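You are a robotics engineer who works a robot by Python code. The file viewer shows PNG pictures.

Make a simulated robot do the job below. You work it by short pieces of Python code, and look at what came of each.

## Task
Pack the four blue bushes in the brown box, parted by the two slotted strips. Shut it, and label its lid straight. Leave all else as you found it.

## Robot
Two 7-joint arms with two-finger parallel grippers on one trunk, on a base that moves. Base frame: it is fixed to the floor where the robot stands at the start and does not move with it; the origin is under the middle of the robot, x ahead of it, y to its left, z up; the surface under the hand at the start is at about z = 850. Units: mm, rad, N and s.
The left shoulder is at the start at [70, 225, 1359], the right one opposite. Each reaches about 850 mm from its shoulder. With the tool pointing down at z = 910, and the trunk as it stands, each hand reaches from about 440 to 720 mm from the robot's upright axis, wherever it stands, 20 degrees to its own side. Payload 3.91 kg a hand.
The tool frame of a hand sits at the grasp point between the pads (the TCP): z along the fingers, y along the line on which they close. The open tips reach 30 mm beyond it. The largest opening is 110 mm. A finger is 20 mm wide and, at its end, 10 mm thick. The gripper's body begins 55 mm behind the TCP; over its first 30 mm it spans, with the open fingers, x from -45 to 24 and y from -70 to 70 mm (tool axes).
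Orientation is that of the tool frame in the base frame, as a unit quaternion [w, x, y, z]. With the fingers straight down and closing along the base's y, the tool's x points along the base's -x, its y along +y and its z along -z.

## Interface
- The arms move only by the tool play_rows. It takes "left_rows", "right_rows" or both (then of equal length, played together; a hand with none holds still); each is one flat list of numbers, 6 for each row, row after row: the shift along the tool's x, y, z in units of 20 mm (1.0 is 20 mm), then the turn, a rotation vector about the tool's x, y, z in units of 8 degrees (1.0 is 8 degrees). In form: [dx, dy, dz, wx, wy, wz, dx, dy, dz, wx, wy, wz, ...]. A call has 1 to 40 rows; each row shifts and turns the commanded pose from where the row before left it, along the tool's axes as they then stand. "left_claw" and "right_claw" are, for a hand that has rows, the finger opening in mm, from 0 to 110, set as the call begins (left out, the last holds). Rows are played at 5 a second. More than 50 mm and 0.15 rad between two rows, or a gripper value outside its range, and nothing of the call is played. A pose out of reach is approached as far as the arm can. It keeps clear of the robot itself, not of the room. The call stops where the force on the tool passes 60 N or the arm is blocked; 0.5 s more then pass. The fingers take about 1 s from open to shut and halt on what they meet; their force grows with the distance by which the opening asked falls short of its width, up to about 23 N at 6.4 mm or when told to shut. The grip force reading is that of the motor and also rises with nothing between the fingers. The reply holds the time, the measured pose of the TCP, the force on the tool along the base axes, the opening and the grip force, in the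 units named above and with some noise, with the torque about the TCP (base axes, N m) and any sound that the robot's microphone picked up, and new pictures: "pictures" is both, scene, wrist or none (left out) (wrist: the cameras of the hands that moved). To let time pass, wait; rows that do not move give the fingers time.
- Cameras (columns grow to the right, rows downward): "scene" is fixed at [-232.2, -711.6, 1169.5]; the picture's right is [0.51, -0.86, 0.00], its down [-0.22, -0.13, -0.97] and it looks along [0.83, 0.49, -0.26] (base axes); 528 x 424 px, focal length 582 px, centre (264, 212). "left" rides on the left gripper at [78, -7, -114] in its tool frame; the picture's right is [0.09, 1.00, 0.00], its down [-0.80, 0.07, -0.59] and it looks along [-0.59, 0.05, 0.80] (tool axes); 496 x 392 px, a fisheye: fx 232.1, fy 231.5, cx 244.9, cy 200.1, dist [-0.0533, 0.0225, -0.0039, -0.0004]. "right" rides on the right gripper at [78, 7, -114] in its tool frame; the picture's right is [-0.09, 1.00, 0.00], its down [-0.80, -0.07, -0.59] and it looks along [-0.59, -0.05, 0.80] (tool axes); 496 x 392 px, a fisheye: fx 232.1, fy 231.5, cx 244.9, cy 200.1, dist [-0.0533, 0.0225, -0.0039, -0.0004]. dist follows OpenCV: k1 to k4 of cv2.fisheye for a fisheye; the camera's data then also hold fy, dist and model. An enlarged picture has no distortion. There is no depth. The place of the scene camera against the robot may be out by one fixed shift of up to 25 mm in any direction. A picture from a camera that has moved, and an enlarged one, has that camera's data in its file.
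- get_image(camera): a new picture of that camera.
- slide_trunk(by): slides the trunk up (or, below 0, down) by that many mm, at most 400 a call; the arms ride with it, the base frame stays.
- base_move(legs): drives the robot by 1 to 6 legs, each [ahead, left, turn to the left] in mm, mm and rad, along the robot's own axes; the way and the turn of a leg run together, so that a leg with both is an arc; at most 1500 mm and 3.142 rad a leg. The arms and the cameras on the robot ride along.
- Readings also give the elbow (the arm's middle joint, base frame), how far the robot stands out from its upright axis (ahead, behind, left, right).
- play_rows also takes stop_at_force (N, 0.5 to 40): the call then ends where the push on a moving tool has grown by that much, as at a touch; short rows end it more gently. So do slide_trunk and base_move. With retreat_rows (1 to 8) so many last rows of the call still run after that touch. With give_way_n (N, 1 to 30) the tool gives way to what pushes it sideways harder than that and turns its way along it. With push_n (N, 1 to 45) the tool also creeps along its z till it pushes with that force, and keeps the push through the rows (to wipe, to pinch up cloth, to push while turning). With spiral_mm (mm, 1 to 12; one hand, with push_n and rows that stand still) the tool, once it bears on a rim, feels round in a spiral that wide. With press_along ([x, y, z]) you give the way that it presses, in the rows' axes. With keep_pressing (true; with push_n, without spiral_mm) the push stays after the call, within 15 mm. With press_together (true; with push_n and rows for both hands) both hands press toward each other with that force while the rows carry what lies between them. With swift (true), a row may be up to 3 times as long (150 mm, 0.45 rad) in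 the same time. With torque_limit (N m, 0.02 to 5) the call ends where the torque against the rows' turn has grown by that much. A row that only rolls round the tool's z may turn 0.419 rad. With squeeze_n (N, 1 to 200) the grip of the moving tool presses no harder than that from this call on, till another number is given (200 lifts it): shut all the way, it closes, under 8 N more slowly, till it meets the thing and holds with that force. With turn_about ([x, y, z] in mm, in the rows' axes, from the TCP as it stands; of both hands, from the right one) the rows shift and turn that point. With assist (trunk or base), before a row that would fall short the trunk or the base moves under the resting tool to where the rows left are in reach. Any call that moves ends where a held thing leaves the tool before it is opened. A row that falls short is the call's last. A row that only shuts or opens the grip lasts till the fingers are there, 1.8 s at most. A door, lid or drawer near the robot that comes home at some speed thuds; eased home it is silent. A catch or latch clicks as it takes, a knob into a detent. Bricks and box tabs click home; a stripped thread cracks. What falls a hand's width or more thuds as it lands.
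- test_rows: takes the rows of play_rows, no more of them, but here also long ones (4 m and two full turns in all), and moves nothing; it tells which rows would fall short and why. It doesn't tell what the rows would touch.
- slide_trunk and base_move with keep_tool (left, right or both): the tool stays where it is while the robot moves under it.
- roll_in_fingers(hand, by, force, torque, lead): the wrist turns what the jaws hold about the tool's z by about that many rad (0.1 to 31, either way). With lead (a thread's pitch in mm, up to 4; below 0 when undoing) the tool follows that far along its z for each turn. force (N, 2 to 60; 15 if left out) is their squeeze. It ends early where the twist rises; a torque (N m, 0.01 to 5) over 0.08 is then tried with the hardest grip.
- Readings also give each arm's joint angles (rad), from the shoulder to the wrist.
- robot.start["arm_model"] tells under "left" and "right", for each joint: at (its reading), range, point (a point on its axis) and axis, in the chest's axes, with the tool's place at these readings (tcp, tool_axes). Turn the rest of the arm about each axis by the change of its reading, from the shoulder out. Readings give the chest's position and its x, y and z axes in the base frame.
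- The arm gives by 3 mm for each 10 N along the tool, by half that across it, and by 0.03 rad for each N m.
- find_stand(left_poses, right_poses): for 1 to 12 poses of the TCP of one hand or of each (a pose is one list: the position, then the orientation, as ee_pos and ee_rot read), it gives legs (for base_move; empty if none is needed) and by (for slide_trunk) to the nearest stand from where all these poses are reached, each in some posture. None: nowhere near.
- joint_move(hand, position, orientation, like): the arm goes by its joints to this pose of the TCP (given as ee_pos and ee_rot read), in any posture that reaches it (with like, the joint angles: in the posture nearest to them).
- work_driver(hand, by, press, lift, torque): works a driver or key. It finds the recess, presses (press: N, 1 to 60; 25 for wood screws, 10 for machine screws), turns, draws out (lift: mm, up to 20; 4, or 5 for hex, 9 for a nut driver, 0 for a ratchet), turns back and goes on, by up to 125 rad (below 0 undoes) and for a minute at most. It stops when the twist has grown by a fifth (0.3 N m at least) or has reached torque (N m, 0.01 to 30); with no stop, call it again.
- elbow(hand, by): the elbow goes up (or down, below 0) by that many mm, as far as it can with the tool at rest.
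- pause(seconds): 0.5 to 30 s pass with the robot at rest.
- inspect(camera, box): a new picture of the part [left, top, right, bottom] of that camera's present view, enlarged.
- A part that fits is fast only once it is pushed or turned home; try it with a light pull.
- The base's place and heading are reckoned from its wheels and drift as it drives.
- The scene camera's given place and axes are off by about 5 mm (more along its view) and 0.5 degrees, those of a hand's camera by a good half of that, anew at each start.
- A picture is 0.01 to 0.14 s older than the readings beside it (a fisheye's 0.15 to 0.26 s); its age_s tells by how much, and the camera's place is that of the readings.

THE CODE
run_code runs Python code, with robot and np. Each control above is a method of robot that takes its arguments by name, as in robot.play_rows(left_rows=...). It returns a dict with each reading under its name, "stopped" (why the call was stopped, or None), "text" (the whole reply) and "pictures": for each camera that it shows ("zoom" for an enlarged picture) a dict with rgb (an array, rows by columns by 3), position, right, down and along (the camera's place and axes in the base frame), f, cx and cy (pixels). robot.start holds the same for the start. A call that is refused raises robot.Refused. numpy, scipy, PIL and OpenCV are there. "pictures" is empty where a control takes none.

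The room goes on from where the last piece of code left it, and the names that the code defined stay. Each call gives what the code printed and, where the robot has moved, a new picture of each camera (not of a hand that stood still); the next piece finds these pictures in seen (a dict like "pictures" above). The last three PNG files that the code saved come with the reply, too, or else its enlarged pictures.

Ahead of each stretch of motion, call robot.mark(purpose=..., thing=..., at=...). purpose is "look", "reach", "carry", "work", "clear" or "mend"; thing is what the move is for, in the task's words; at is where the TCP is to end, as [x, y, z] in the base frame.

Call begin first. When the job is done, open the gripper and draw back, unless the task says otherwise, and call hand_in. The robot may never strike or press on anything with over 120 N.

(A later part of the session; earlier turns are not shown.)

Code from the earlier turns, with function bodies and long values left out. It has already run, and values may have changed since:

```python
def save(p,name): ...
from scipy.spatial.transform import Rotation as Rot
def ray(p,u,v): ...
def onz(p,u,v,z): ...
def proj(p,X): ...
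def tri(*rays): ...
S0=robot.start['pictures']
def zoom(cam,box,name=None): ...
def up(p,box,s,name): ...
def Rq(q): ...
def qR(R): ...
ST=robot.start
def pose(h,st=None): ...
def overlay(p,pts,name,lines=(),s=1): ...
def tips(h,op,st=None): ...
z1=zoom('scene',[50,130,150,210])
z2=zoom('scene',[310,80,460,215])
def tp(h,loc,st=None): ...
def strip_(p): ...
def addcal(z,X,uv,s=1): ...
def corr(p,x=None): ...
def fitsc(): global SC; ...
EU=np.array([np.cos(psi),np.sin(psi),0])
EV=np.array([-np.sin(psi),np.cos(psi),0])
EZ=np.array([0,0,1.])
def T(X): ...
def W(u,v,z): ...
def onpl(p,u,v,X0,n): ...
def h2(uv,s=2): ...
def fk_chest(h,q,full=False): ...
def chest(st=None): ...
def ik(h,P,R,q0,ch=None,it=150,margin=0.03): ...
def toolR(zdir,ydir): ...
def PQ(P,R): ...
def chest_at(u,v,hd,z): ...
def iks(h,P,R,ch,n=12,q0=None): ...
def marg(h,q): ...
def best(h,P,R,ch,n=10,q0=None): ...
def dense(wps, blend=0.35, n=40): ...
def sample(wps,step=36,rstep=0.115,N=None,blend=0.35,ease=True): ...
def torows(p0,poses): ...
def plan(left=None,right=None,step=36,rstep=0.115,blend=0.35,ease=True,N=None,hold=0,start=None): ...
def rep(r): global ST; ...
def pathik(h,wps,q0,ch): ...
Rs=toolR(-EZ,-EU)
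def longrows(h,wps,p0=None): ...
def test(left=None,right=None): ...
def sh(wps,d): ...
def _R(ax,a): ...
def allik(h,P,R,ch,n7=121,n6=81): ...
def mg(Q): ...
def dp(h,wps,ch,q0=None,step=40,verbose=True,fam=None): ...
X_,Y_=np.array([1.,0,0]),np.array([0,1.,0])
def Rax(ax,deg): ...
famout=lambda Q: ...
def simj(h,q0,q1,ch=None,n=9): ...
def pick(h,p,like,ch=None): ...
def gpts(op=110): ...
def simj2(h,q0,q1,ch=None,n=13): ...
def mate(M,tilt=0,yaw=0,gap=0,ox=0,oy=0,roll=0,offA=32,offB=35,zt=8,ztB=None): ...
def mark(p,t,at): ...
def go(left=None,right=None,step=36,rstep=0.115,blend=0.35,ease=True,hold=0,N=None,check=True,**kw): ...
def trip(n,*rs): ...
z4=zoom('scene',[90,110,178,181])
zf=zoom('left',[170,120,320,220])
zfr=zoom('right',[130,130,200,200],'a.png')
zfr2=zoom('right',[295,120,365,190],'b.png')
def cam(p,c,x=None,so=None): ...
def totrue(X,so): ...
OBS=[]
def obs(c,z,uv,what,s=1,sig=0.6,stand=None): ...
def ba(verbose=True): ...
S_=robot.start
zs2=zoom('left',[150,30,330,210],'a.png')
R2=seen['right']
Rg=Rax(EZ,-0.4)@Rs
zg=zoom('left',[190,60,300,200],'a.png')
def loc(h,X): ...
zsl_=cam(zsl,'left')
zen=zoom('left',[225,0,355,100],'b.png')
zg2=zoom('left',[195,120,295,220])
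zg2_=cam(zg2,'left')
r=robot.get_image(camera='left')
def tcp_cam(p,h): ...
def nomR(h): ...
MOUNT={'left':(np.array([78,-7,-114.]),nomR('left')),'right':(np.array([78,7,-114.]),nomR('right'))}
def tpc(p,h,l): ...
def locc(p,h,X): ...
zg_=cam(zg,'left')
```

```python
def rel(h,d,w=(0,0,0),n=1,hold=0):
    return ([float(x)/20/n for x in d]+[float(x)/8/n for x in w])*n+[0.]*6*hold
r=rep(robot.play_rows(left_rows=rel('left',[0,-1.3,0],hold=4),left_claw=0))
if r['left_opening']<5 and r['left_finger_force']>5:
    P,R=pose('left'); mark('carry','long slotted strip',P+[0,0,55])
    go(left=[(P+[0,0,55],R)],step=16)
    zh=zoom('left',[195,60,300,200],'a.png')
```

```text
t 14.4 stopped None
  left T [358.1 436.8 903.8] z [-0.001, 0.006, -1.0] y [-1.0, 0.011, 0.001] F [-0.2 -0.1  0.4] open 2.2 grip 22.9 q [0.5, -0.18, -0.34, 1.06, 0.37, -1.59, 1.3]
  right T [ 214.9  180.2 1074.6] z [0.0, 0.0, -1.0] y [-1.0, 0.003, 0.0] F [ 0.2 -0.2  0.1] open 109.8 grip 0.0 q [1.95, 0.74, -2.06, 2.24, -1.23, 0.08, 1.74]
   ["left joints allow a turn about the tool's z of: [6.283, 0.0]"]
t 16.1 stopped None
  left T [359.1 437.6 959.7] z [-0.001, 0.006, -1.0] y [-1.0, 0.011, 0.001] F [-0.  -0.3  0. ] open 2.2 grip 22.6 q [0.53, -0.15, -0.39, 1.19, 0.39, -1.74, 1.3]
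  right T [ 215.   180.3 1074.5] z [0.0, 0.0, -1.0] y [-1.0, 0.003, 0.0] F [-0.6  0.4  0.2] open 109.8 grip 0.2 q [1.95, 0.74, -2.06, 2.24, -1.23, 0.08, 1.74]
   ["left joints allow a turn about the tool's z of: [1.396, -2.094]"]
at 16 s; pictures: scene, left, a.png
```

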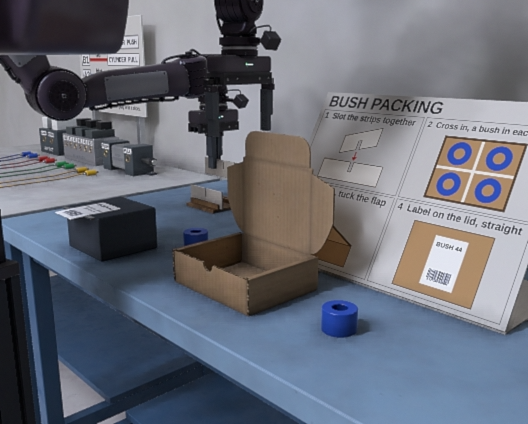

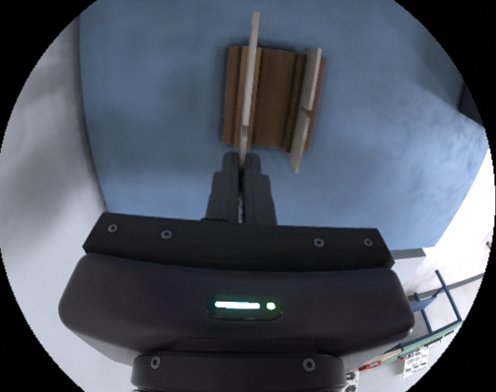

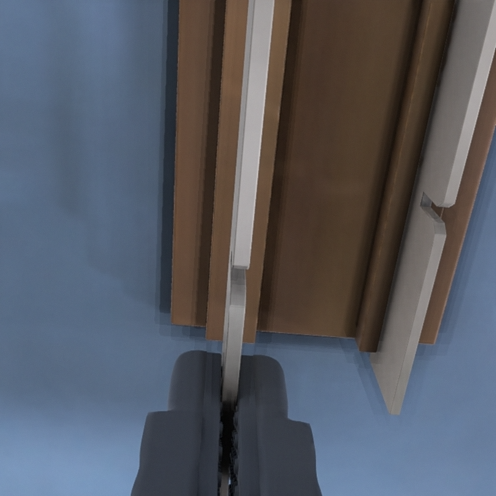

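```python
M=np.array([660,45,1125.]); MK=dict(tilt=15,yaw=0,roll=-90,offA=35,offB=35,zt=9)
r0,l0=mate(M,gap=-38,**MK); r1,l1=mate(M,gap=6,**MK); r2,l2=mate(M,gap=6,ox=20,oy=85,**MK); r3,l3=mate(M,gap=-150,ox=20,oy=85,**MK)
for n,p in dict(r0=r0,l0=l0,l1=l1,l2=l2,l3=l3).items(): print(n,p[0],T(p[0]),p[1][:,0].round(2).tolist())
```

```text
r0 [ 660.    27.2 1093.5] [ 209.4  366.8 1093.5] [-0.0, -0.26, -0.97]
l0 [ 695.    90.4 1112.8] [ 225.1  437.3 1112.8] [-1.0, 0.0, 0.0]
l1 [ 695.    47.9 1124.2] [ 237.1  396.6 1124.2] [-1.0, 0.0, 0.0]
l2 [ 780.    53.1 1143.5] [ 317.2  425.7 1143.5] [-1.0, 0.0, 0.0]
l3 [ 780.   203.8 1103.2] [ 274.4  570.2 1103.2] [-1.0, 0.0, 0.0]
at 16 s; pictures: none, as the robot has not moved
```

```python
r3,l3=mate(M,gap=-120,ox=15,oy=85,**MK); r2,l2=mate(M,gap=6,ox=15,oy=85,**MK)
viaL=(W(365,520,1025),Rax(Y_,-50)@Rs)
RA=(W(307.5,367.5,990),Rg)
test(left=[viaL,l3,l2,l1,l0])
test(right=[RA,(W(307.5,367.5,905),Rg),(W(307.5,367.5,975),Rg),r0])
rows=plan([viaL,l3],[RA]); print(len(rows['left_rows'])//6,robot.test_rows(**rows)['text'])
def hull(op=30):
    pts=[[x,y,z] for x in(-10,10) for y in(-op/2-14,op/2+14) for z in(-50,-20,5,30)]
    pts+=[[x,y,z] for x in(-45,-10,24) for y in(-75,-37,0,37,75) for z in(-55,-85,-115)]
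    pts+=[[x,y,z] for x in(60,100) for y in(-22,22) for z in(-105,-150)]+[[x,y,z] for x in(-40,40) for y in(-40,40) for z in(-150,-200)]
    return np.array(pts,float)
stripB=np.array([[x,0,z] for x in np.linspace(-35,104,8) for z in(9,47)])
n=len(rows['left_rows'])//6
PL=sample([pose('left'),viaL,l3],N=n); PR=sample([pose('right'),RA],N=n)
print([int(np.linalg.norm((a[0]+np.vstack([hull(3),stripB])@a[1].T)[:,None]-(b[0]+hull(60)@b[1].T)[None],axis=2).min()) for a,b in zip(PL,PR)])
print([int((a[0]+np.vstack([hull(3),stripB])@a[1].T)[:,2].min()) for a in PL]); print([int(max(T(x)[0] for x in (a[0]+np.vstack([hull(3),stripB])@a[1].T))) for a in PL])
```

```text
every row is in reach
right hand would fall short: row 1, 2, 3, 4 (row 1: the arm would meet the other arm; short by 38.0 mm and 0.0 rad; the last pose is in reach with the trunk moved by 50.0 mm; with assist the robot looks for a place from which the rows are in reach)
24 every row is in reach
[119, 113, 108, 106, 104, 102, 103, 106, 112, 121, 125, 115, 100, 88, 75, 69, 63, 62, 56, 58, 54, 57, 62, 64]
[913, 917, 924, 931, 938, 946, 957, 971, 985, 998, 1006, 1006, 1006, 1005, 1004, 1004, 1004, 1005, 1006, 1005, 1003, 1003, 1003, 1003]
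[432, 428, 421, 414, 407, 399, 395, 394, 393, 393, 392, 391, 388, 385, 382, 377, 372, 367, 361, 354, 346, 338, 332, 329]
at 16 s; pictures: scene
```

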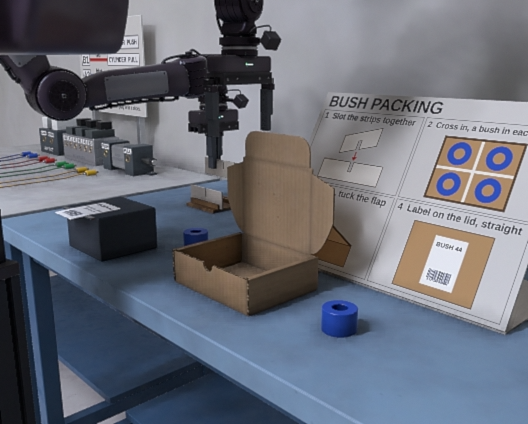

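```python
mark('reach','short slotted strip',RA[0])
r=rep(robot.play_rows(**rows,right_claw=30))
za2=zoom('right',[190,40,320,200],'a.png')
```

```text
t 23.3 stopped None
  left T [ 283.   541.6 1105.4] z [0.278, -0.923, 0.265] y [0.074, -0.254, -0.964] F [-0.7  0.3  0. ] open 2.2 grip 22.5 q [0.74, 0.81, -0.96, 1.13, -0.84, 1.36, 1.96]
  right T [308.8 366.8 989.9] z [0.001, -0.008, -1.0] y [-1.0, 0.006, -0.001] F [-0.2  0.3  1. ] open 29.8 grip 0.0 q [1.66, 0.07, -2.06, 1.33, -1.12, 0.19, 1.57]
   ["left joints allow a turn about the tool's z of: [6.283, -1.571]", "right joints allow a turn about the tool's z of: [1.571, -4.887]"]
at 23 s; pictures: scene, right, left, a.png
```

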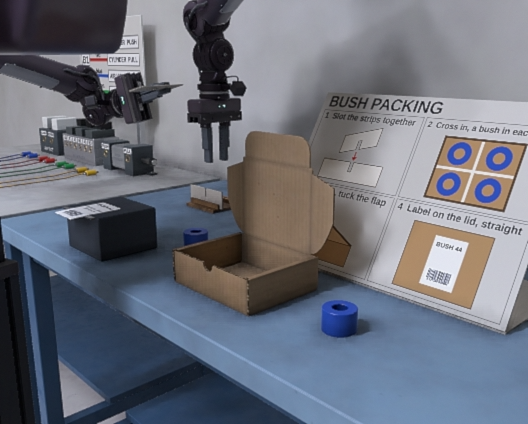

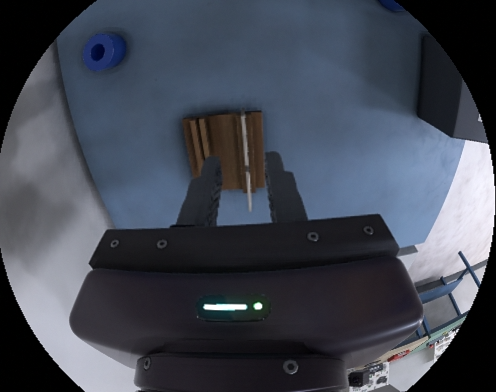

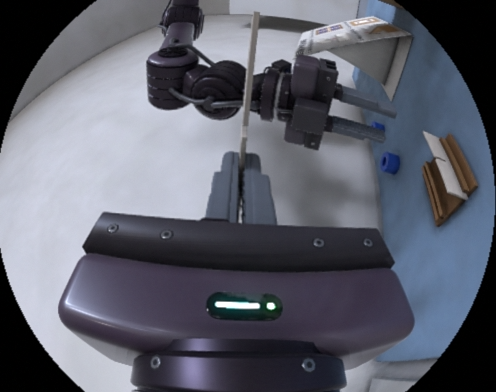

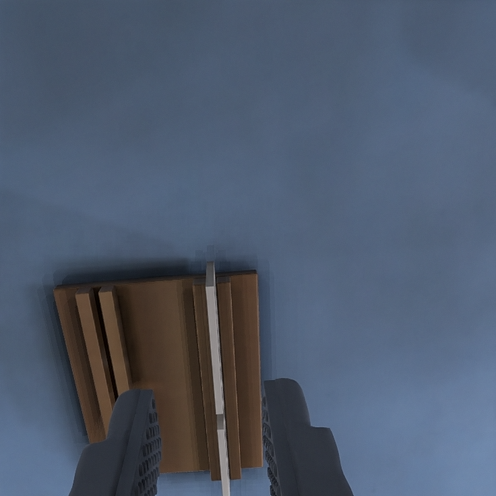

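```python
L3=seen['left']; R3=seen['right']
za3=zoom('right',[205,100,285,220]); za3_=cam(za3,'right')
overlay(za3_,[],'a.png',lines=[[tpc(za3,'right',[10,s*15.9,30]),tpc(za3,'right',[10,s*15.9,-20])] for s in(1,-1)],s=2)
za2_=cam(za2,'right')
for uv in [(210.5,286),(219.5,414),(221,429),(226,494)]: X=onz(za2_,*uv,895.5); print(T(X),locc(za2,'right',X))
print(T(tcp_cam(za2,'right')[0]),T(tcp_cam(L3,'left')[0]))
zpb=zoom('left',[290,0,430,180],'b.png'); zb3=zoom('right',[70,15,140,85],'c.png')
```

```text
[306.8 348.2 895.5] [18.3  1.3 96.4]
[307.7 401.5 895.5] [-35.    0.6  95.9]
[307.7 408.8 895.5] [-42.3   0.7  95.9]
[308.1 444.  895.5] [-77.5   0.5  95.6]
[308.1 367.2 991.7] [ 284.8  541.9 1105.2]
at 23 s; pictures: a.png, b.png, c.png
```

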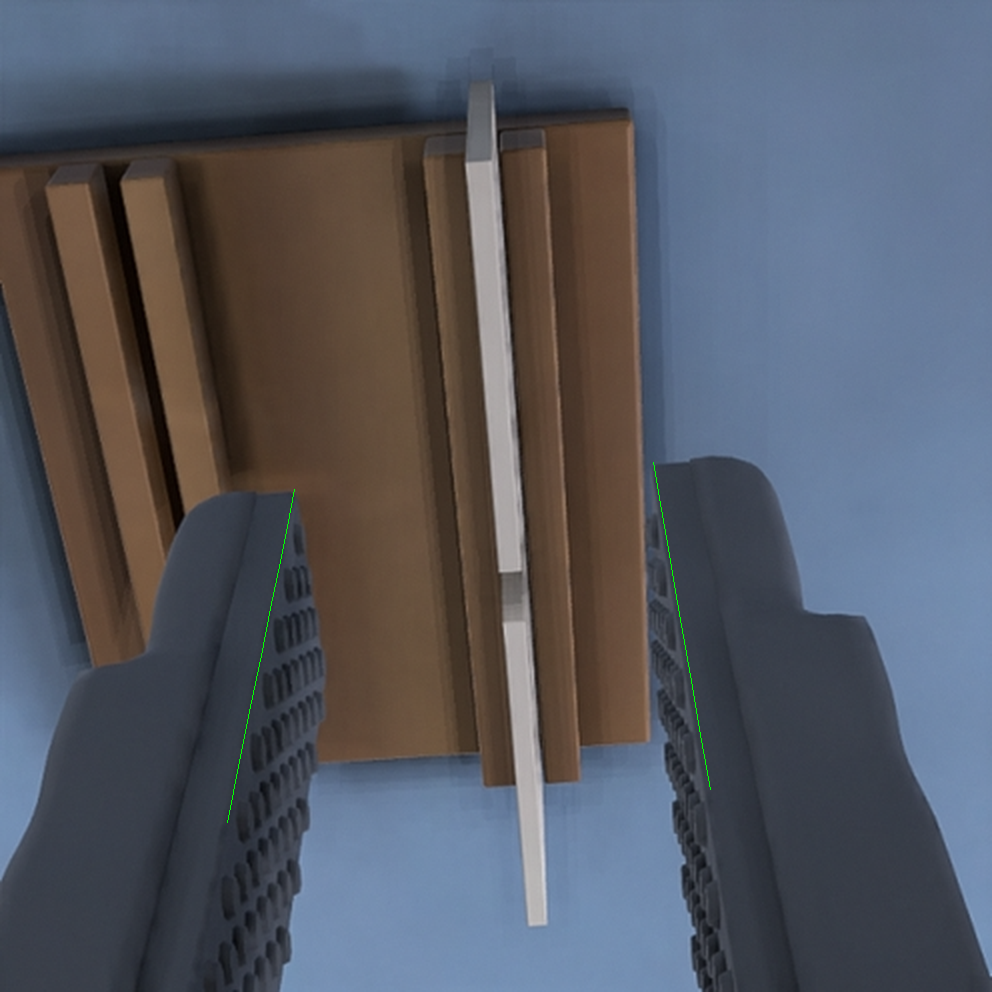

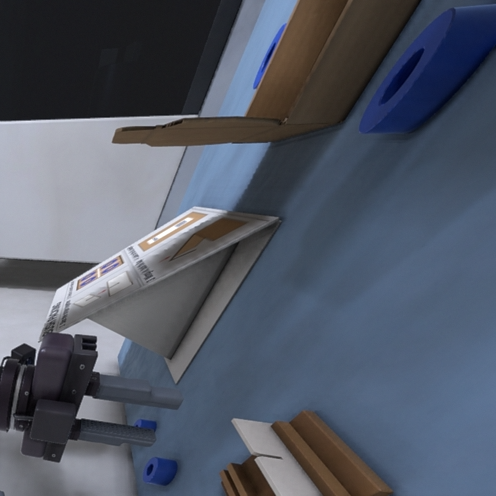

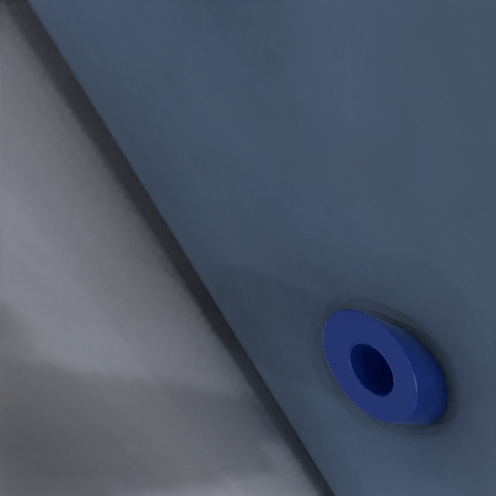

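```python
obs('right',zb3,(372,369),'b3',sig=0.8); obs('right',za3,(480,161),'AtRc',2); obs('right',za3,(537,925),'AtLc',2)
def rpose(h,st=None):
    st=st or ST
    return np.array(st[h+'_ee_pos'],float),Rq(st[h+'_ee_rot'])
def pose(h,st=None):
    if st is not None: return rpose(h,st)
    return tcp_cam(robot.get_image(camera=h)['pictures'][h],h)
RgA=Rax(EZ,-0.7)@Rs; PA=W(307.2,369,905)
mark('reach','short slotted strip',PA)
go(right=[(PA,RgA)],step=24)
zq=zoom('right',[205,100,285,220],'a.png'); print(T(pose('right')[0]))
zq_=cam(zq,'right')
r=rep(robot.play_rows(right_rows=[0.]*6*4,right_claw=0))
if r['right_opening']<5 and r['right_finger_force']>5:
    P,R=pose('right'); print(T(P))
    mark('carry','short slotted strip',r0[0])
    test(right=[(P+[0,0,75],R),r0])
```

```text
t 24.9 stopped None
  left T [ 283.2  543.4 1103.8] z [0.282, -0.923, 0.262] y [0.072, -0.252, -0.965] F [0.  0.6 0.4] open 2.2 grip 23.1 q [0.74, 0.81, -0.98, 1.13, -0.83, 1.37, 1.96]
  right T [307.6 369.2 903.4] z [0.0, 0.002, -1.0] y [-1.0, 0.014, -0.0] F [ 1.  -0.1  0.8] open 29.8 grip 0.1 q [1.47, -0.0, -2.16, 1.15, -0.99, 0.13, 1.52]
   ["right joints allow a turn about the tool's z of: [1.92, -4.712]"]
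[307.6 369.2 903.4]
t 26.3 stopped None
  left T [ 283.2  543.4 1103.9] z [0.282, -0.923, 0.262] y [0.072, -0.252, -0.965] F [0.4 0.  0.3] open 2.2 grip 23.1 q [0.74, 0.81, -0.98, 1.13, -0.83, 1.37, 1.97]
  right T [306.5 368.7 905.5] z [-0.001, 0.002, -1.0] y [-1.0, 0.013, 0.001] F [-1.1 -0.8 -0.2] open 2.1 grip 23.5 q [1.48, -0.0, -2.15, 1.14, -0.99, 0.14, 1.52]
   ["right joints allow a turn about the tool's z of: [1.92, -4.712]"]
[306.5 368.7 905.5]
every row is in reach
at 26 s; pictures: scene, right, a.png
```

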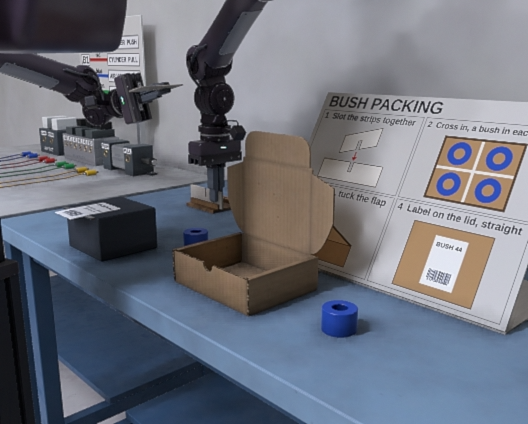

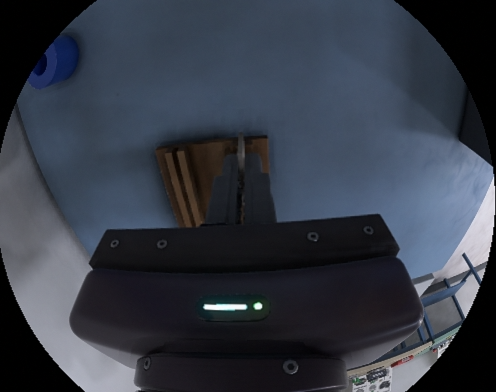

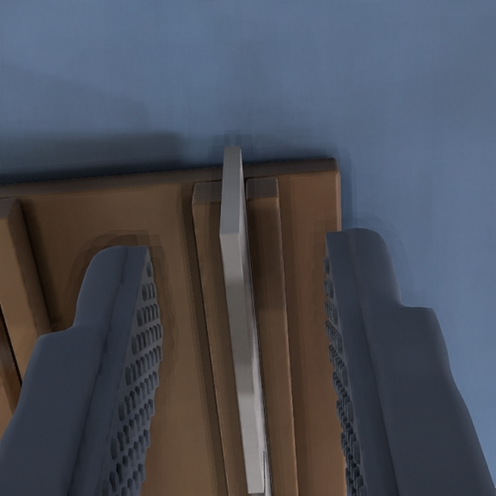

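```python
def cpose(h): return tcp_cam(robot.get_image(camera=h)['pictures'][h],h)
def mix(a,b,t): return (a[0]*(1-t)+b[0]*t, a[1]@Rot.from_rotvec(Rot.from_matrix(a[1].T@b[1]).as_rotvec()*t).as_matrix())
EST={h:mix(rpose(h),cpose(h),0.5) for h in('left','right')}
EST['left']=mix(EST['left'],l3,0.5); EST['right']=mix(EST['right'],(PA,RgA),0.5)
def pose(h,st=None): return rpose(h,st) if st is not None else (EST[h][0].copy(),EST[h][1].copy())
def integ(p,rows):
    P,R=p
    for r in np.array(rows).reshape(-1,6):
        P=P+R@r[:3]*20; R=R@Rot.from_rotvec(r[3:]*np.radians(8)).as_matrix()
    return P,R
def rep(r,rows=None):
    global ST
    ST={**ST,**r}
    print('t',r.get('time_s'),'stopped',r.get('stopped'))
    for h in('left','right'):
        m=mix(rpose(h),cpose(h),0.5); moved=rows is not None and h+'_rows' in rows
        pred=integ(EST[h],rows[h+'_rows']) if moved else EST[h]
        e=np.linalg.norm(pred[0]-m[0]); er=Rot.from_matrix(pred[1].T@m[1]).magnitude()
        EST[h]=m if (e>3.5 or er>0.03 or (r.get('stopped') and moved)) else mix(pred,m,0.3 if moved else 0.1)
        P,R=EST[h]; f=np.array(r[h+'_ft_force'])
        if moved or rows is None or e>3.5 or np.linalg.norm(f)>2:
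            print(' ',h,'T',T(P),'dev %.1f'%e,'z',np.round([R[:,2]@EU,R[:,2]@EV,R[2,2]],3).tolist(),'y',np.round([R[:,1]@EU,R[:,1]@EV,R[2,1]],3).tolist(),'F',np.array([f@EU,f@EV,f[2]]),'open',r[h+'_opening'],'grip',r[h+'_finger_force'],'q',np.round(r[h+'_joint angles'],2).tolist())
    keys=('time_s','left_','right_','trunk','robot x','stands','chest','at ','left joints allow','right joints allow')
    ex=[l for l in r['text'].split('\n') if not l.startswith(keys)]
    if ex: print('  ',ex)
    return r
def play(rows,**kw): return rep(robot.play_rows(**rows,**kw),rows)
def go(left=None,right=None,step=36,rstep=0.115,blend=0.35,ease=True,hold=0,N=None,check=True,**kw):
    rows=plan(left,right,step,rstep,blend,ease,N,hold)
    if check:
        t=robot.test_rows(**rows)['text']
        if 'every row is in reach' not in t: print('NOT PLAYED:',t); return None
    return play(rows,**kw)
def hcam(p,h):
    # picture's camera re-based on the filtered hand pose, with the mount correction
    P,R=EST[h]; q=dict(p); q['position']=P+R@MOUNT[h][0]; q['right'],q['down'],q['along']=(R@MOUNT[h][1]).T
    return cam(q,h)
def hz(h,box,name=None): return hcam(zoom(h,box,name),h)
P,R=pose('right')
go(right=[(P+[0,0,85],R),r0],blend=0.4)
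```

```text
t 30.6 stopped None
  right T [ 209.5  366.7 1093.6] dev 0.7 z [-0.274, 0.927, -0.257] y [-0.959, -0.283, 0.0] F [0.  0.3 0.3] open 2.1 grip 23.3 q [1.28, 0.9, -1.89, 1.95, -0.02, 0.41, 1.03]
at 31 s; pictures: scene, right
```

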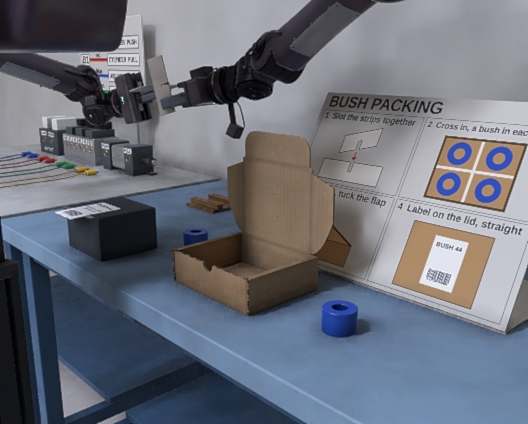

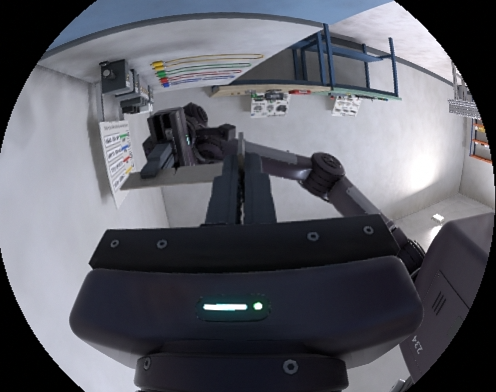

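```python
def stripoutline(h,xs,zt,L,H=38,y=0,p=None):
    P,R=p or EST[h]
    pts=[(xs-L/2,zt),(xs-3.9,zt),(xs-1.9,zt+3.5),(xs-1.9,zt+19.5),(xs+1.9,zt+19.5),(xs+1.9,zt+3.5),(xs+3.9,zt),(xs+L/2,zt),(xs+L/2,zt+H),(xs-L/2,zt+H),(xs-L/2,zt)]
    return [P+R@np.array([x,y,z]) for x,z in pts]
xsA,ztA,xsB,ztB=-35,9,35,9
def both(yA=1.6,yB=1.6): return [stripoutline('right',xsA,ztA,113,y=yA),stripoutline('left',xsB,ztB,138,y=yB)]
zsA=cam(zoom('scene',[120,48,208,119]),'scene'); overlay(zsA,[tp('right',[x,y,30]) for x in(-10,10) for y in (2,12)],'a.png',lines=both(1.6,-1.6),s=2)
zlA=hz('left',[200,0,360,160]); overlay(zlA,[],'b.png',lines=both(-1.6,0),s=2)
zrB=hz('right',[110,110,260,230]); overlay(zrB,[],'c.png',lines=both(0,1.6),s=2)
```

```text
at 31 s; pictures: a.png, b.png, c.png
```

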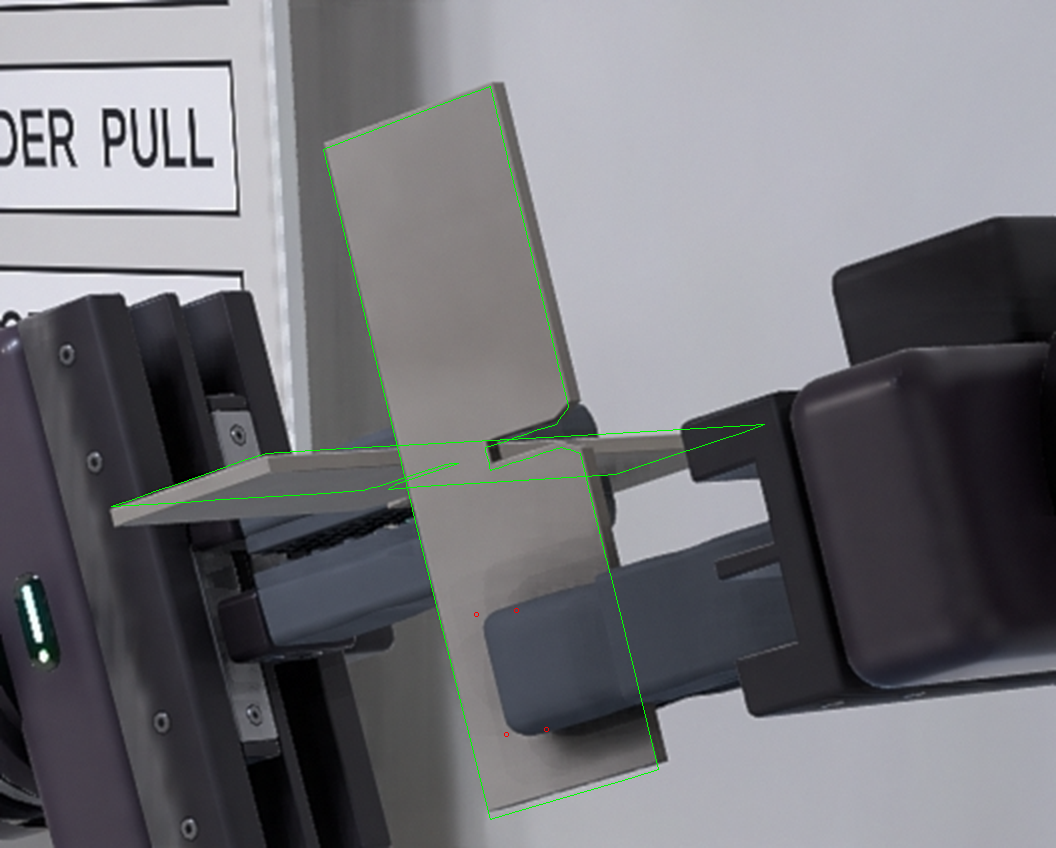

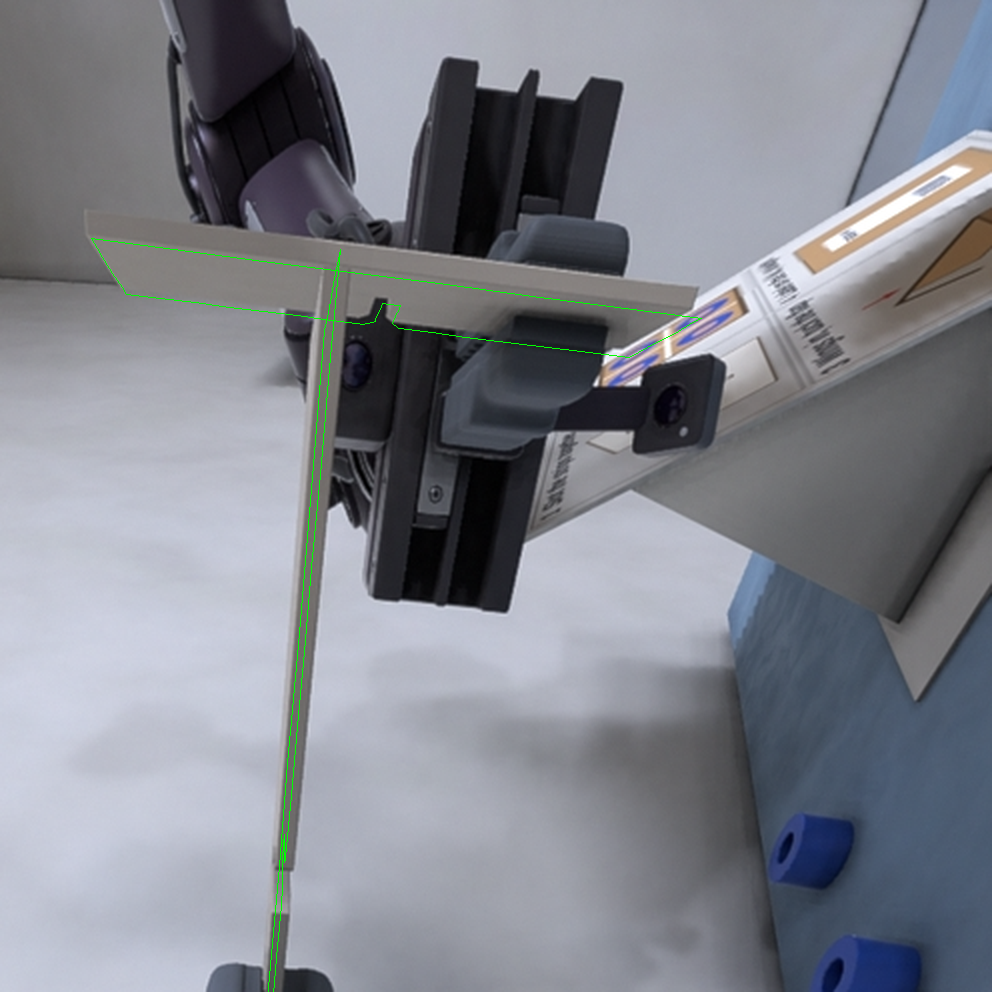

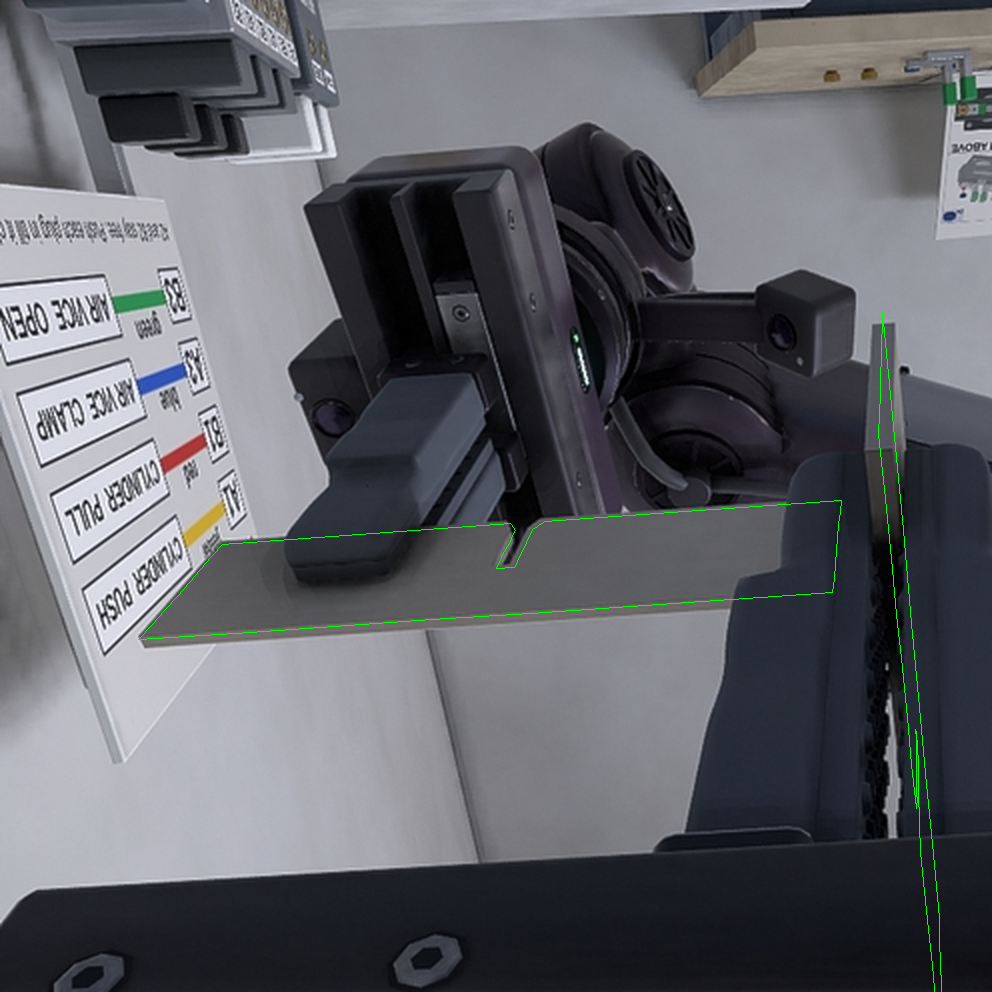

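```python
xsA=-36
def lmate(gap=0,ox=0,oy=0):
    P,R=EST['right']; a=-R[:,0]; b=R[:,1]; m=R[:,2]
    M=P+R@np.array([xsA,0,ztA])
    return (M-m*gap+m*ztB-b*xsB+a*ox-b*oy, np.column_stack([b,-a,-m]))
wp=[lmate(12,8,102),lmate(6,0,0)]
PL=sample([pose('left')]+wp,step=26,blend=0.3)
for P,R in PL:
    e=loc('right',P+R@np.array([xsB+69,0,ztB])); print(e.round(),end=' ')
mark('carry','long slotted strip',wp[-1][0])
go(left=wp,step=26,blend=0.3,hold=1)
zsA=cam(zoom('scene',[120,48,208,119]),'scene'); overlay(zsA,[],'a.png',lines=both(1.6,-1.6),s=2)
zlA=hz('left',[205,85,285,165]); overlay(zlA,[],'b.png',lines=both(1.6,0),s=2)
zrB=hz('right',[130,130,330,250]); overlay(zrB,[],'c.png',lines=both(0,1.6),s=2)
```

```text
[-49. -17. 122.] [-48. -20. 104.] [-47. -23.  80.] [-46. -26.  57.] [-45. -28.  33.] [-44. -25.   9.] [-42.  -5.  -1.] [-40.  19.   0.] [-38.  43.   1.] [-37.  61.   3.] [-36.  69.   3.] t 33.8 stopped None
  left T [ 237.1  396.4 1125.3] dev 0.6 z [0.272, -0.927, 0.258] y [0.073, -0.247, -0.966] F [-0.5 -0.1 -1. ] open 2.2 grip 23.0 q [0.31, 0.74, -0.62, 1.66, -0.72, 0.92, 2.09]
at 34 s; pictures: scene, left, a.png, b.png, c.png
```

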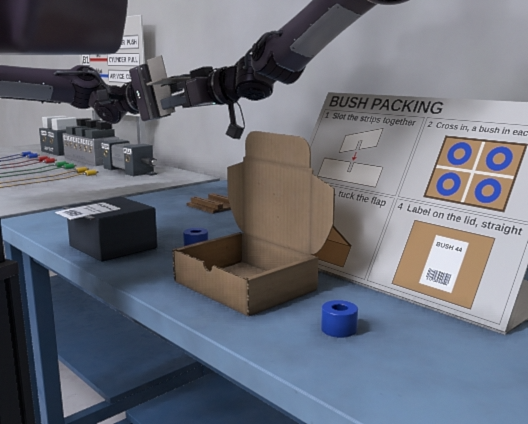

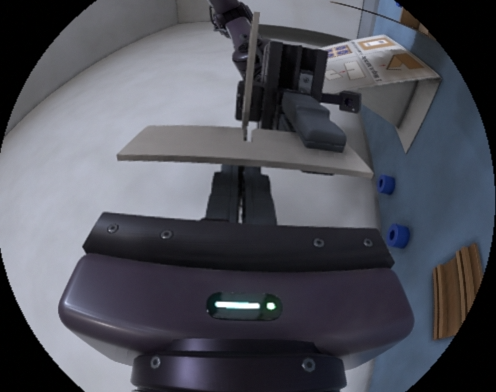

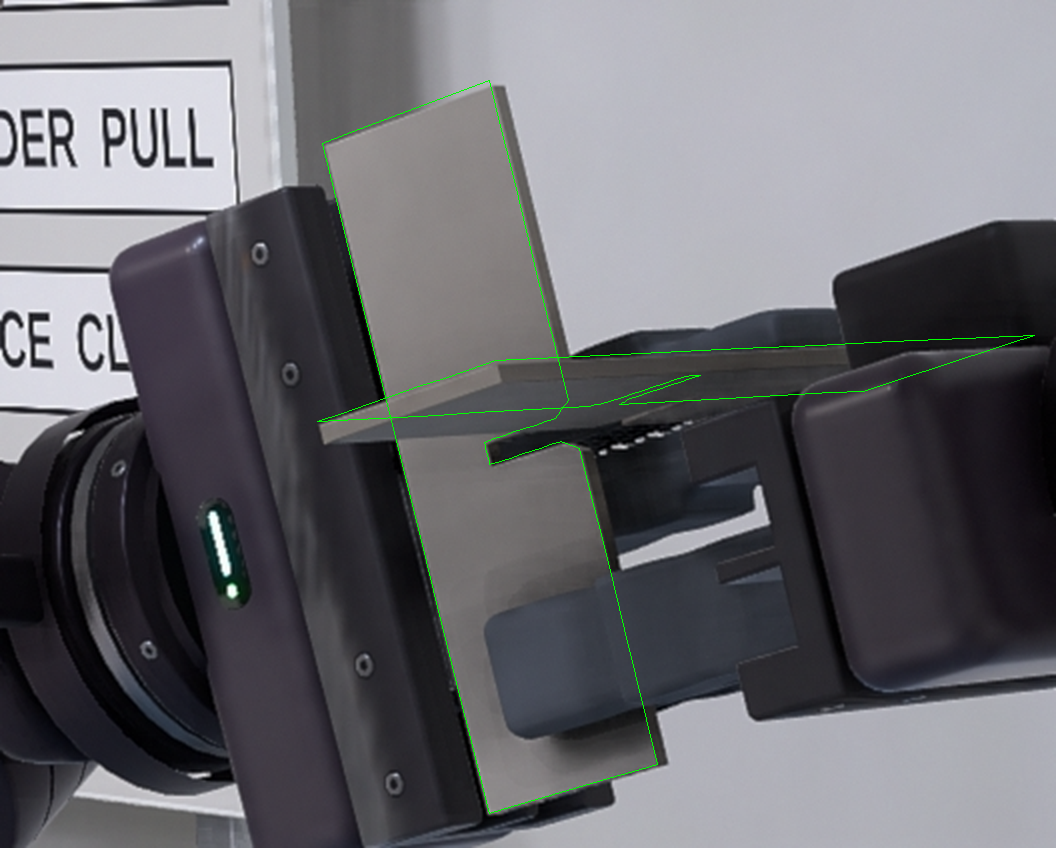

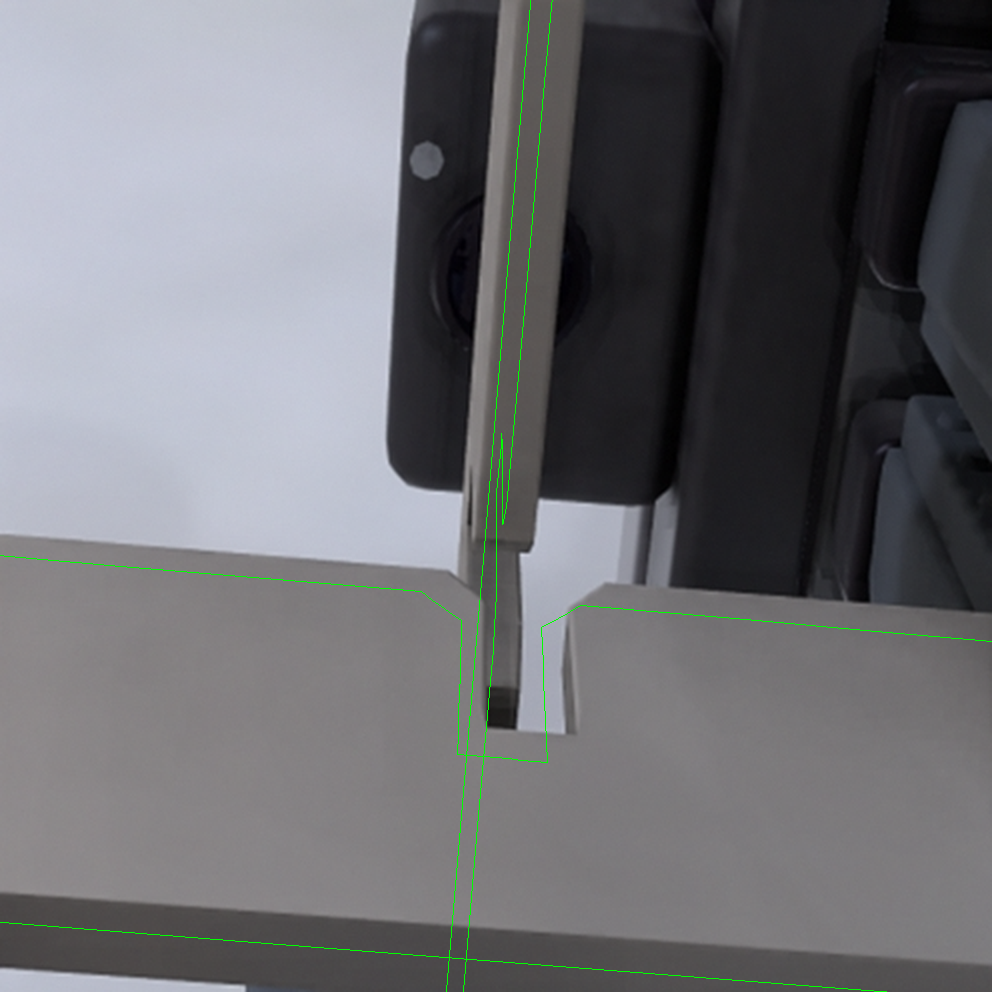

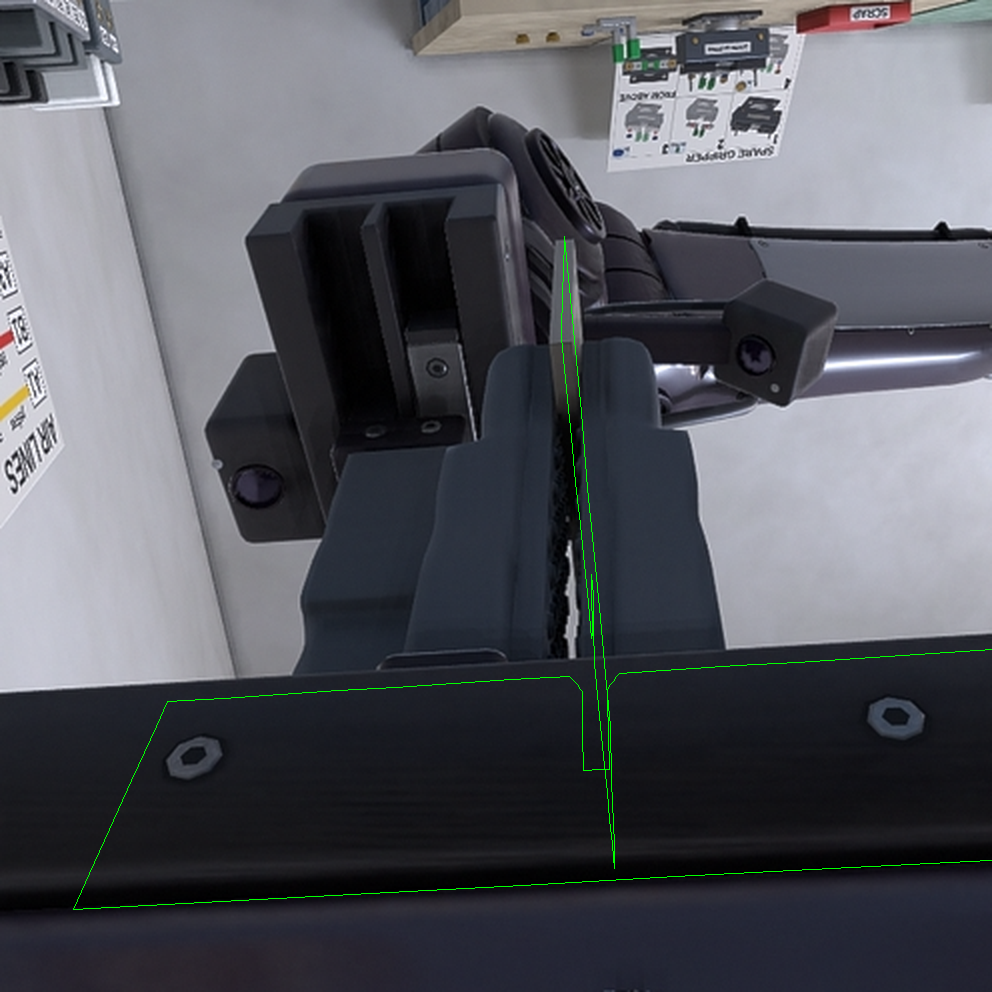

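```python
P,R=EST['left']
def lpl(z,uv,axis,val,h='left',s=2):
    P,R=EST[h]; return loc(h,onpl(z,*h2(uv,s),P+R[:,axis]*val,R[:,axis]))
print('B mouth near',lpl(zlA,(505,546),2,9),'far',lpl(zlA,(503,688),2,9))
print('A mouth',lpl(zlA,(447,571),2,3),lpl(zlA,(608,583),2,3))
print('A slot end',lpl(zlA,(486,728),2,3-19.5),lpl(zlA,(577,735),2,3-19.5))
print('A far edge',lpl(zlA,(500,925),2,3-38),lpl(zlA,(500,985),2,3-38))
```

```text
B mouth near [37.   0.1  9. ] far [29.6  0.7  9. ]
A mouth [37.5 -2.8  3. ] [37.6  5.   3. ]
A slot end [ 37.7  -0.9 -16.5] [ 37.7   3.  -16.5]
A far edge [ 37.9  -0.3 -35. ] [ 35.5  -0.1 -35. ]
at 34 s; pictures: none, as the robot has not moved
```

```python
xsB=33.4
mark('work','two slotted strips',tp('left',[3,0.8,-44]))
play(dict(left_rows=rel('left',[3.0,0.8,-2])+rel('left',[0,0,-3],hold=1)))
zlA=hz('left',[205,85,285,165]); overlay(zlA,[],'b.png',s=2)
zsA=cam(zoom('scene',[120,48,208,119]),'scene'); overlay(zsA,[],'a.png',s=2)
```

```text
t 34.5 stopped None
  left T [ 232.7  400.  1123.3] dev 0.7 z [0.272, -0.927, 0.258] y [0.074, -0.247, -0.966] F [ 0.9 -0.  -0.3] open 2.2 grip 22.7 q [0.3, 0.75, -0.61, 1.67, -0.72, 0.92, 2.09]
at 35 s; pictures: scene, left, b.png, a.png
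```

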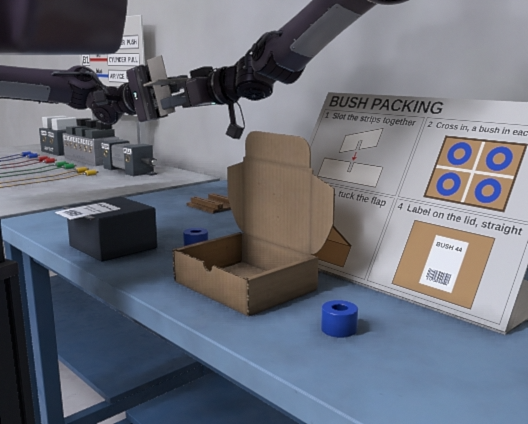

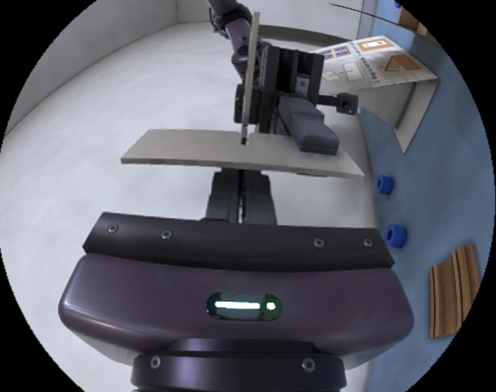

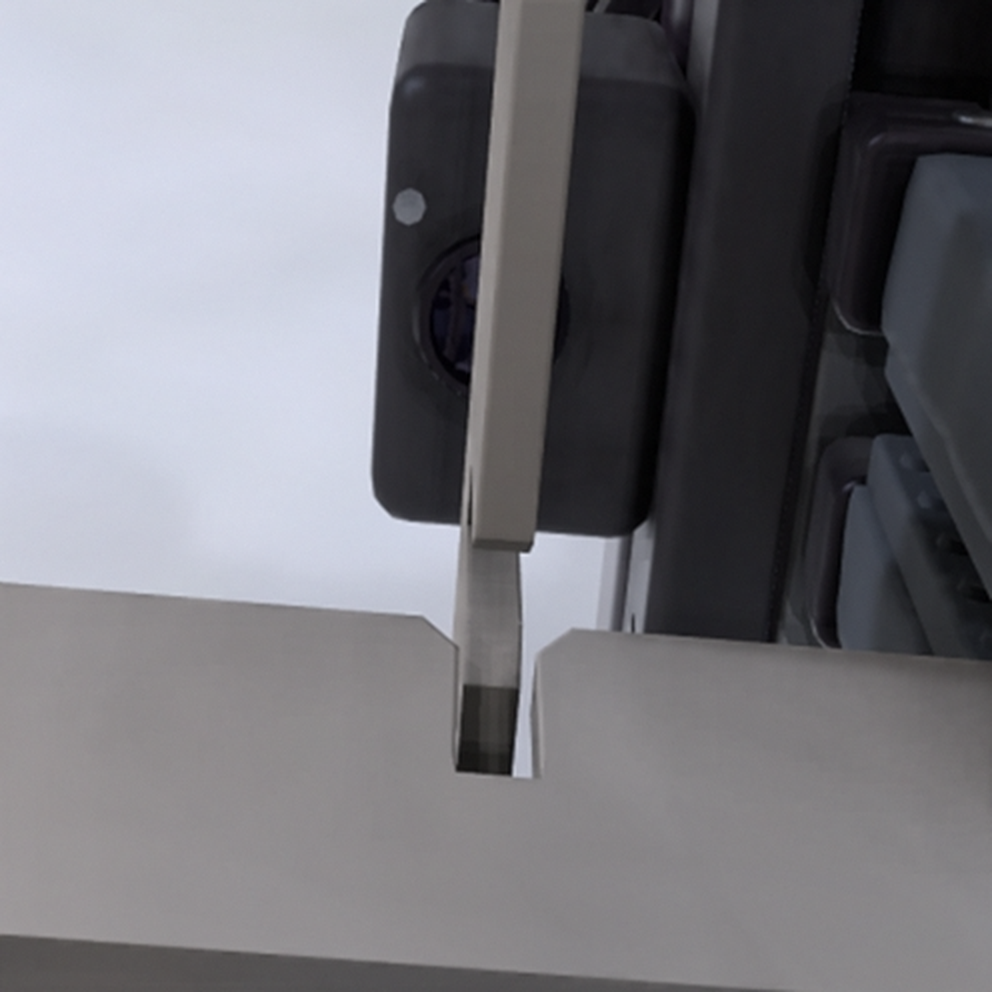

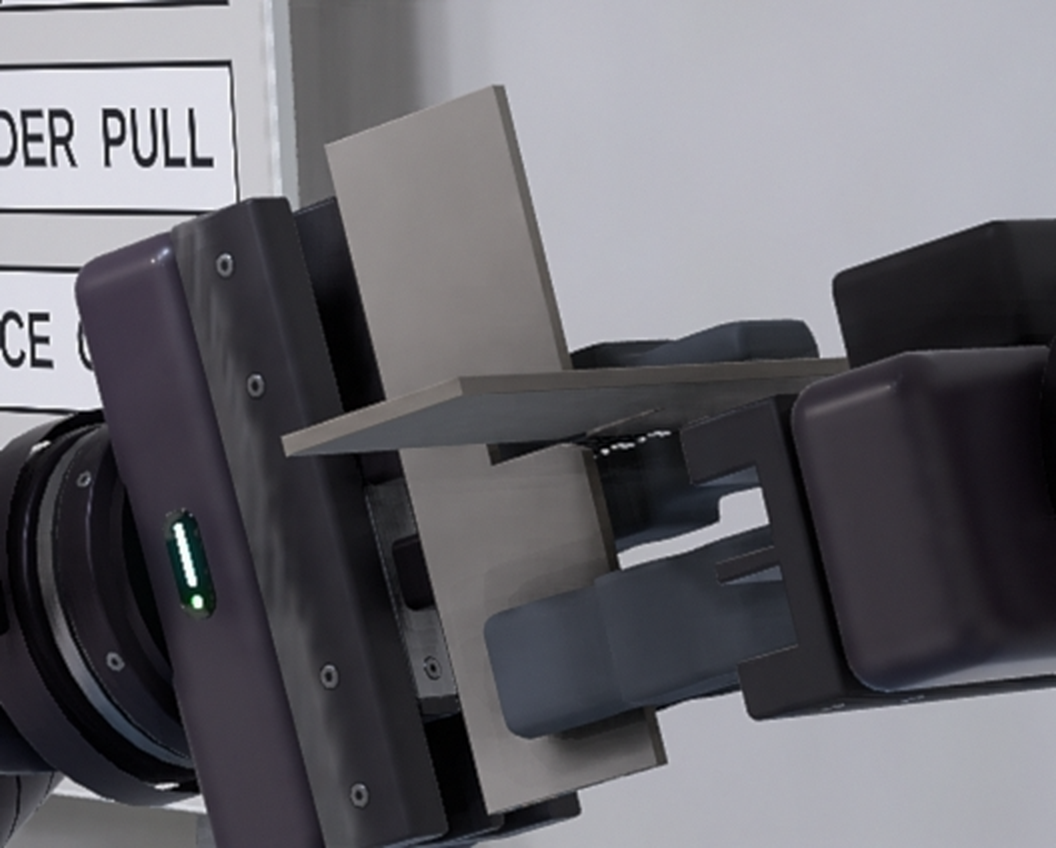

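```python
print('A mouth',lpl(zlA,(421,617),2,8),lpl(zlA,(572,629),2,8),'slot end',lpl(zlA,(456,772),2,8-19.5),lpl(zlA,(543,778),2,8-19.5))
play(dict(left_rows=rel('left',[-0.9,0.2,-2])+rel('left',[0,0,-14],n=5)),stop_at_force=4)
print(ST['right_ft_force'],ST['left_ft_torque'])
zlA=hz('left',[205,85,285,165]); overlay(zlA,[],'b.png',s=2)
zsA=cam(zoom('scene',[120,48,208,119]),'scene'); overlay(zsA,[],'a.png',s=2)
```

```text
A mouth [33.3 -3.9  8. ] [33.4  3.8  8. ] slot end [ 33.5  -1.8 -11.5] [ 33.6   2.  -11.5]
t 36.1 stopped None
  left T [ 229.4  415.6 1118.8] dev 2.0 z [0.272, -0.927, 0.258] y [0.074, -0.247, -0.966] F [1.3 0.2 0.1] open 2.2 grip 23.3 q [0.3, 0.78, -0.61, 1.64, -0.74, 0.97, 2.07]
[-0.4, -0.5, 0.2] [-0.01, 0.01, 0.01]
at 36 s; pictures: scene, left, b.png, a.png
```

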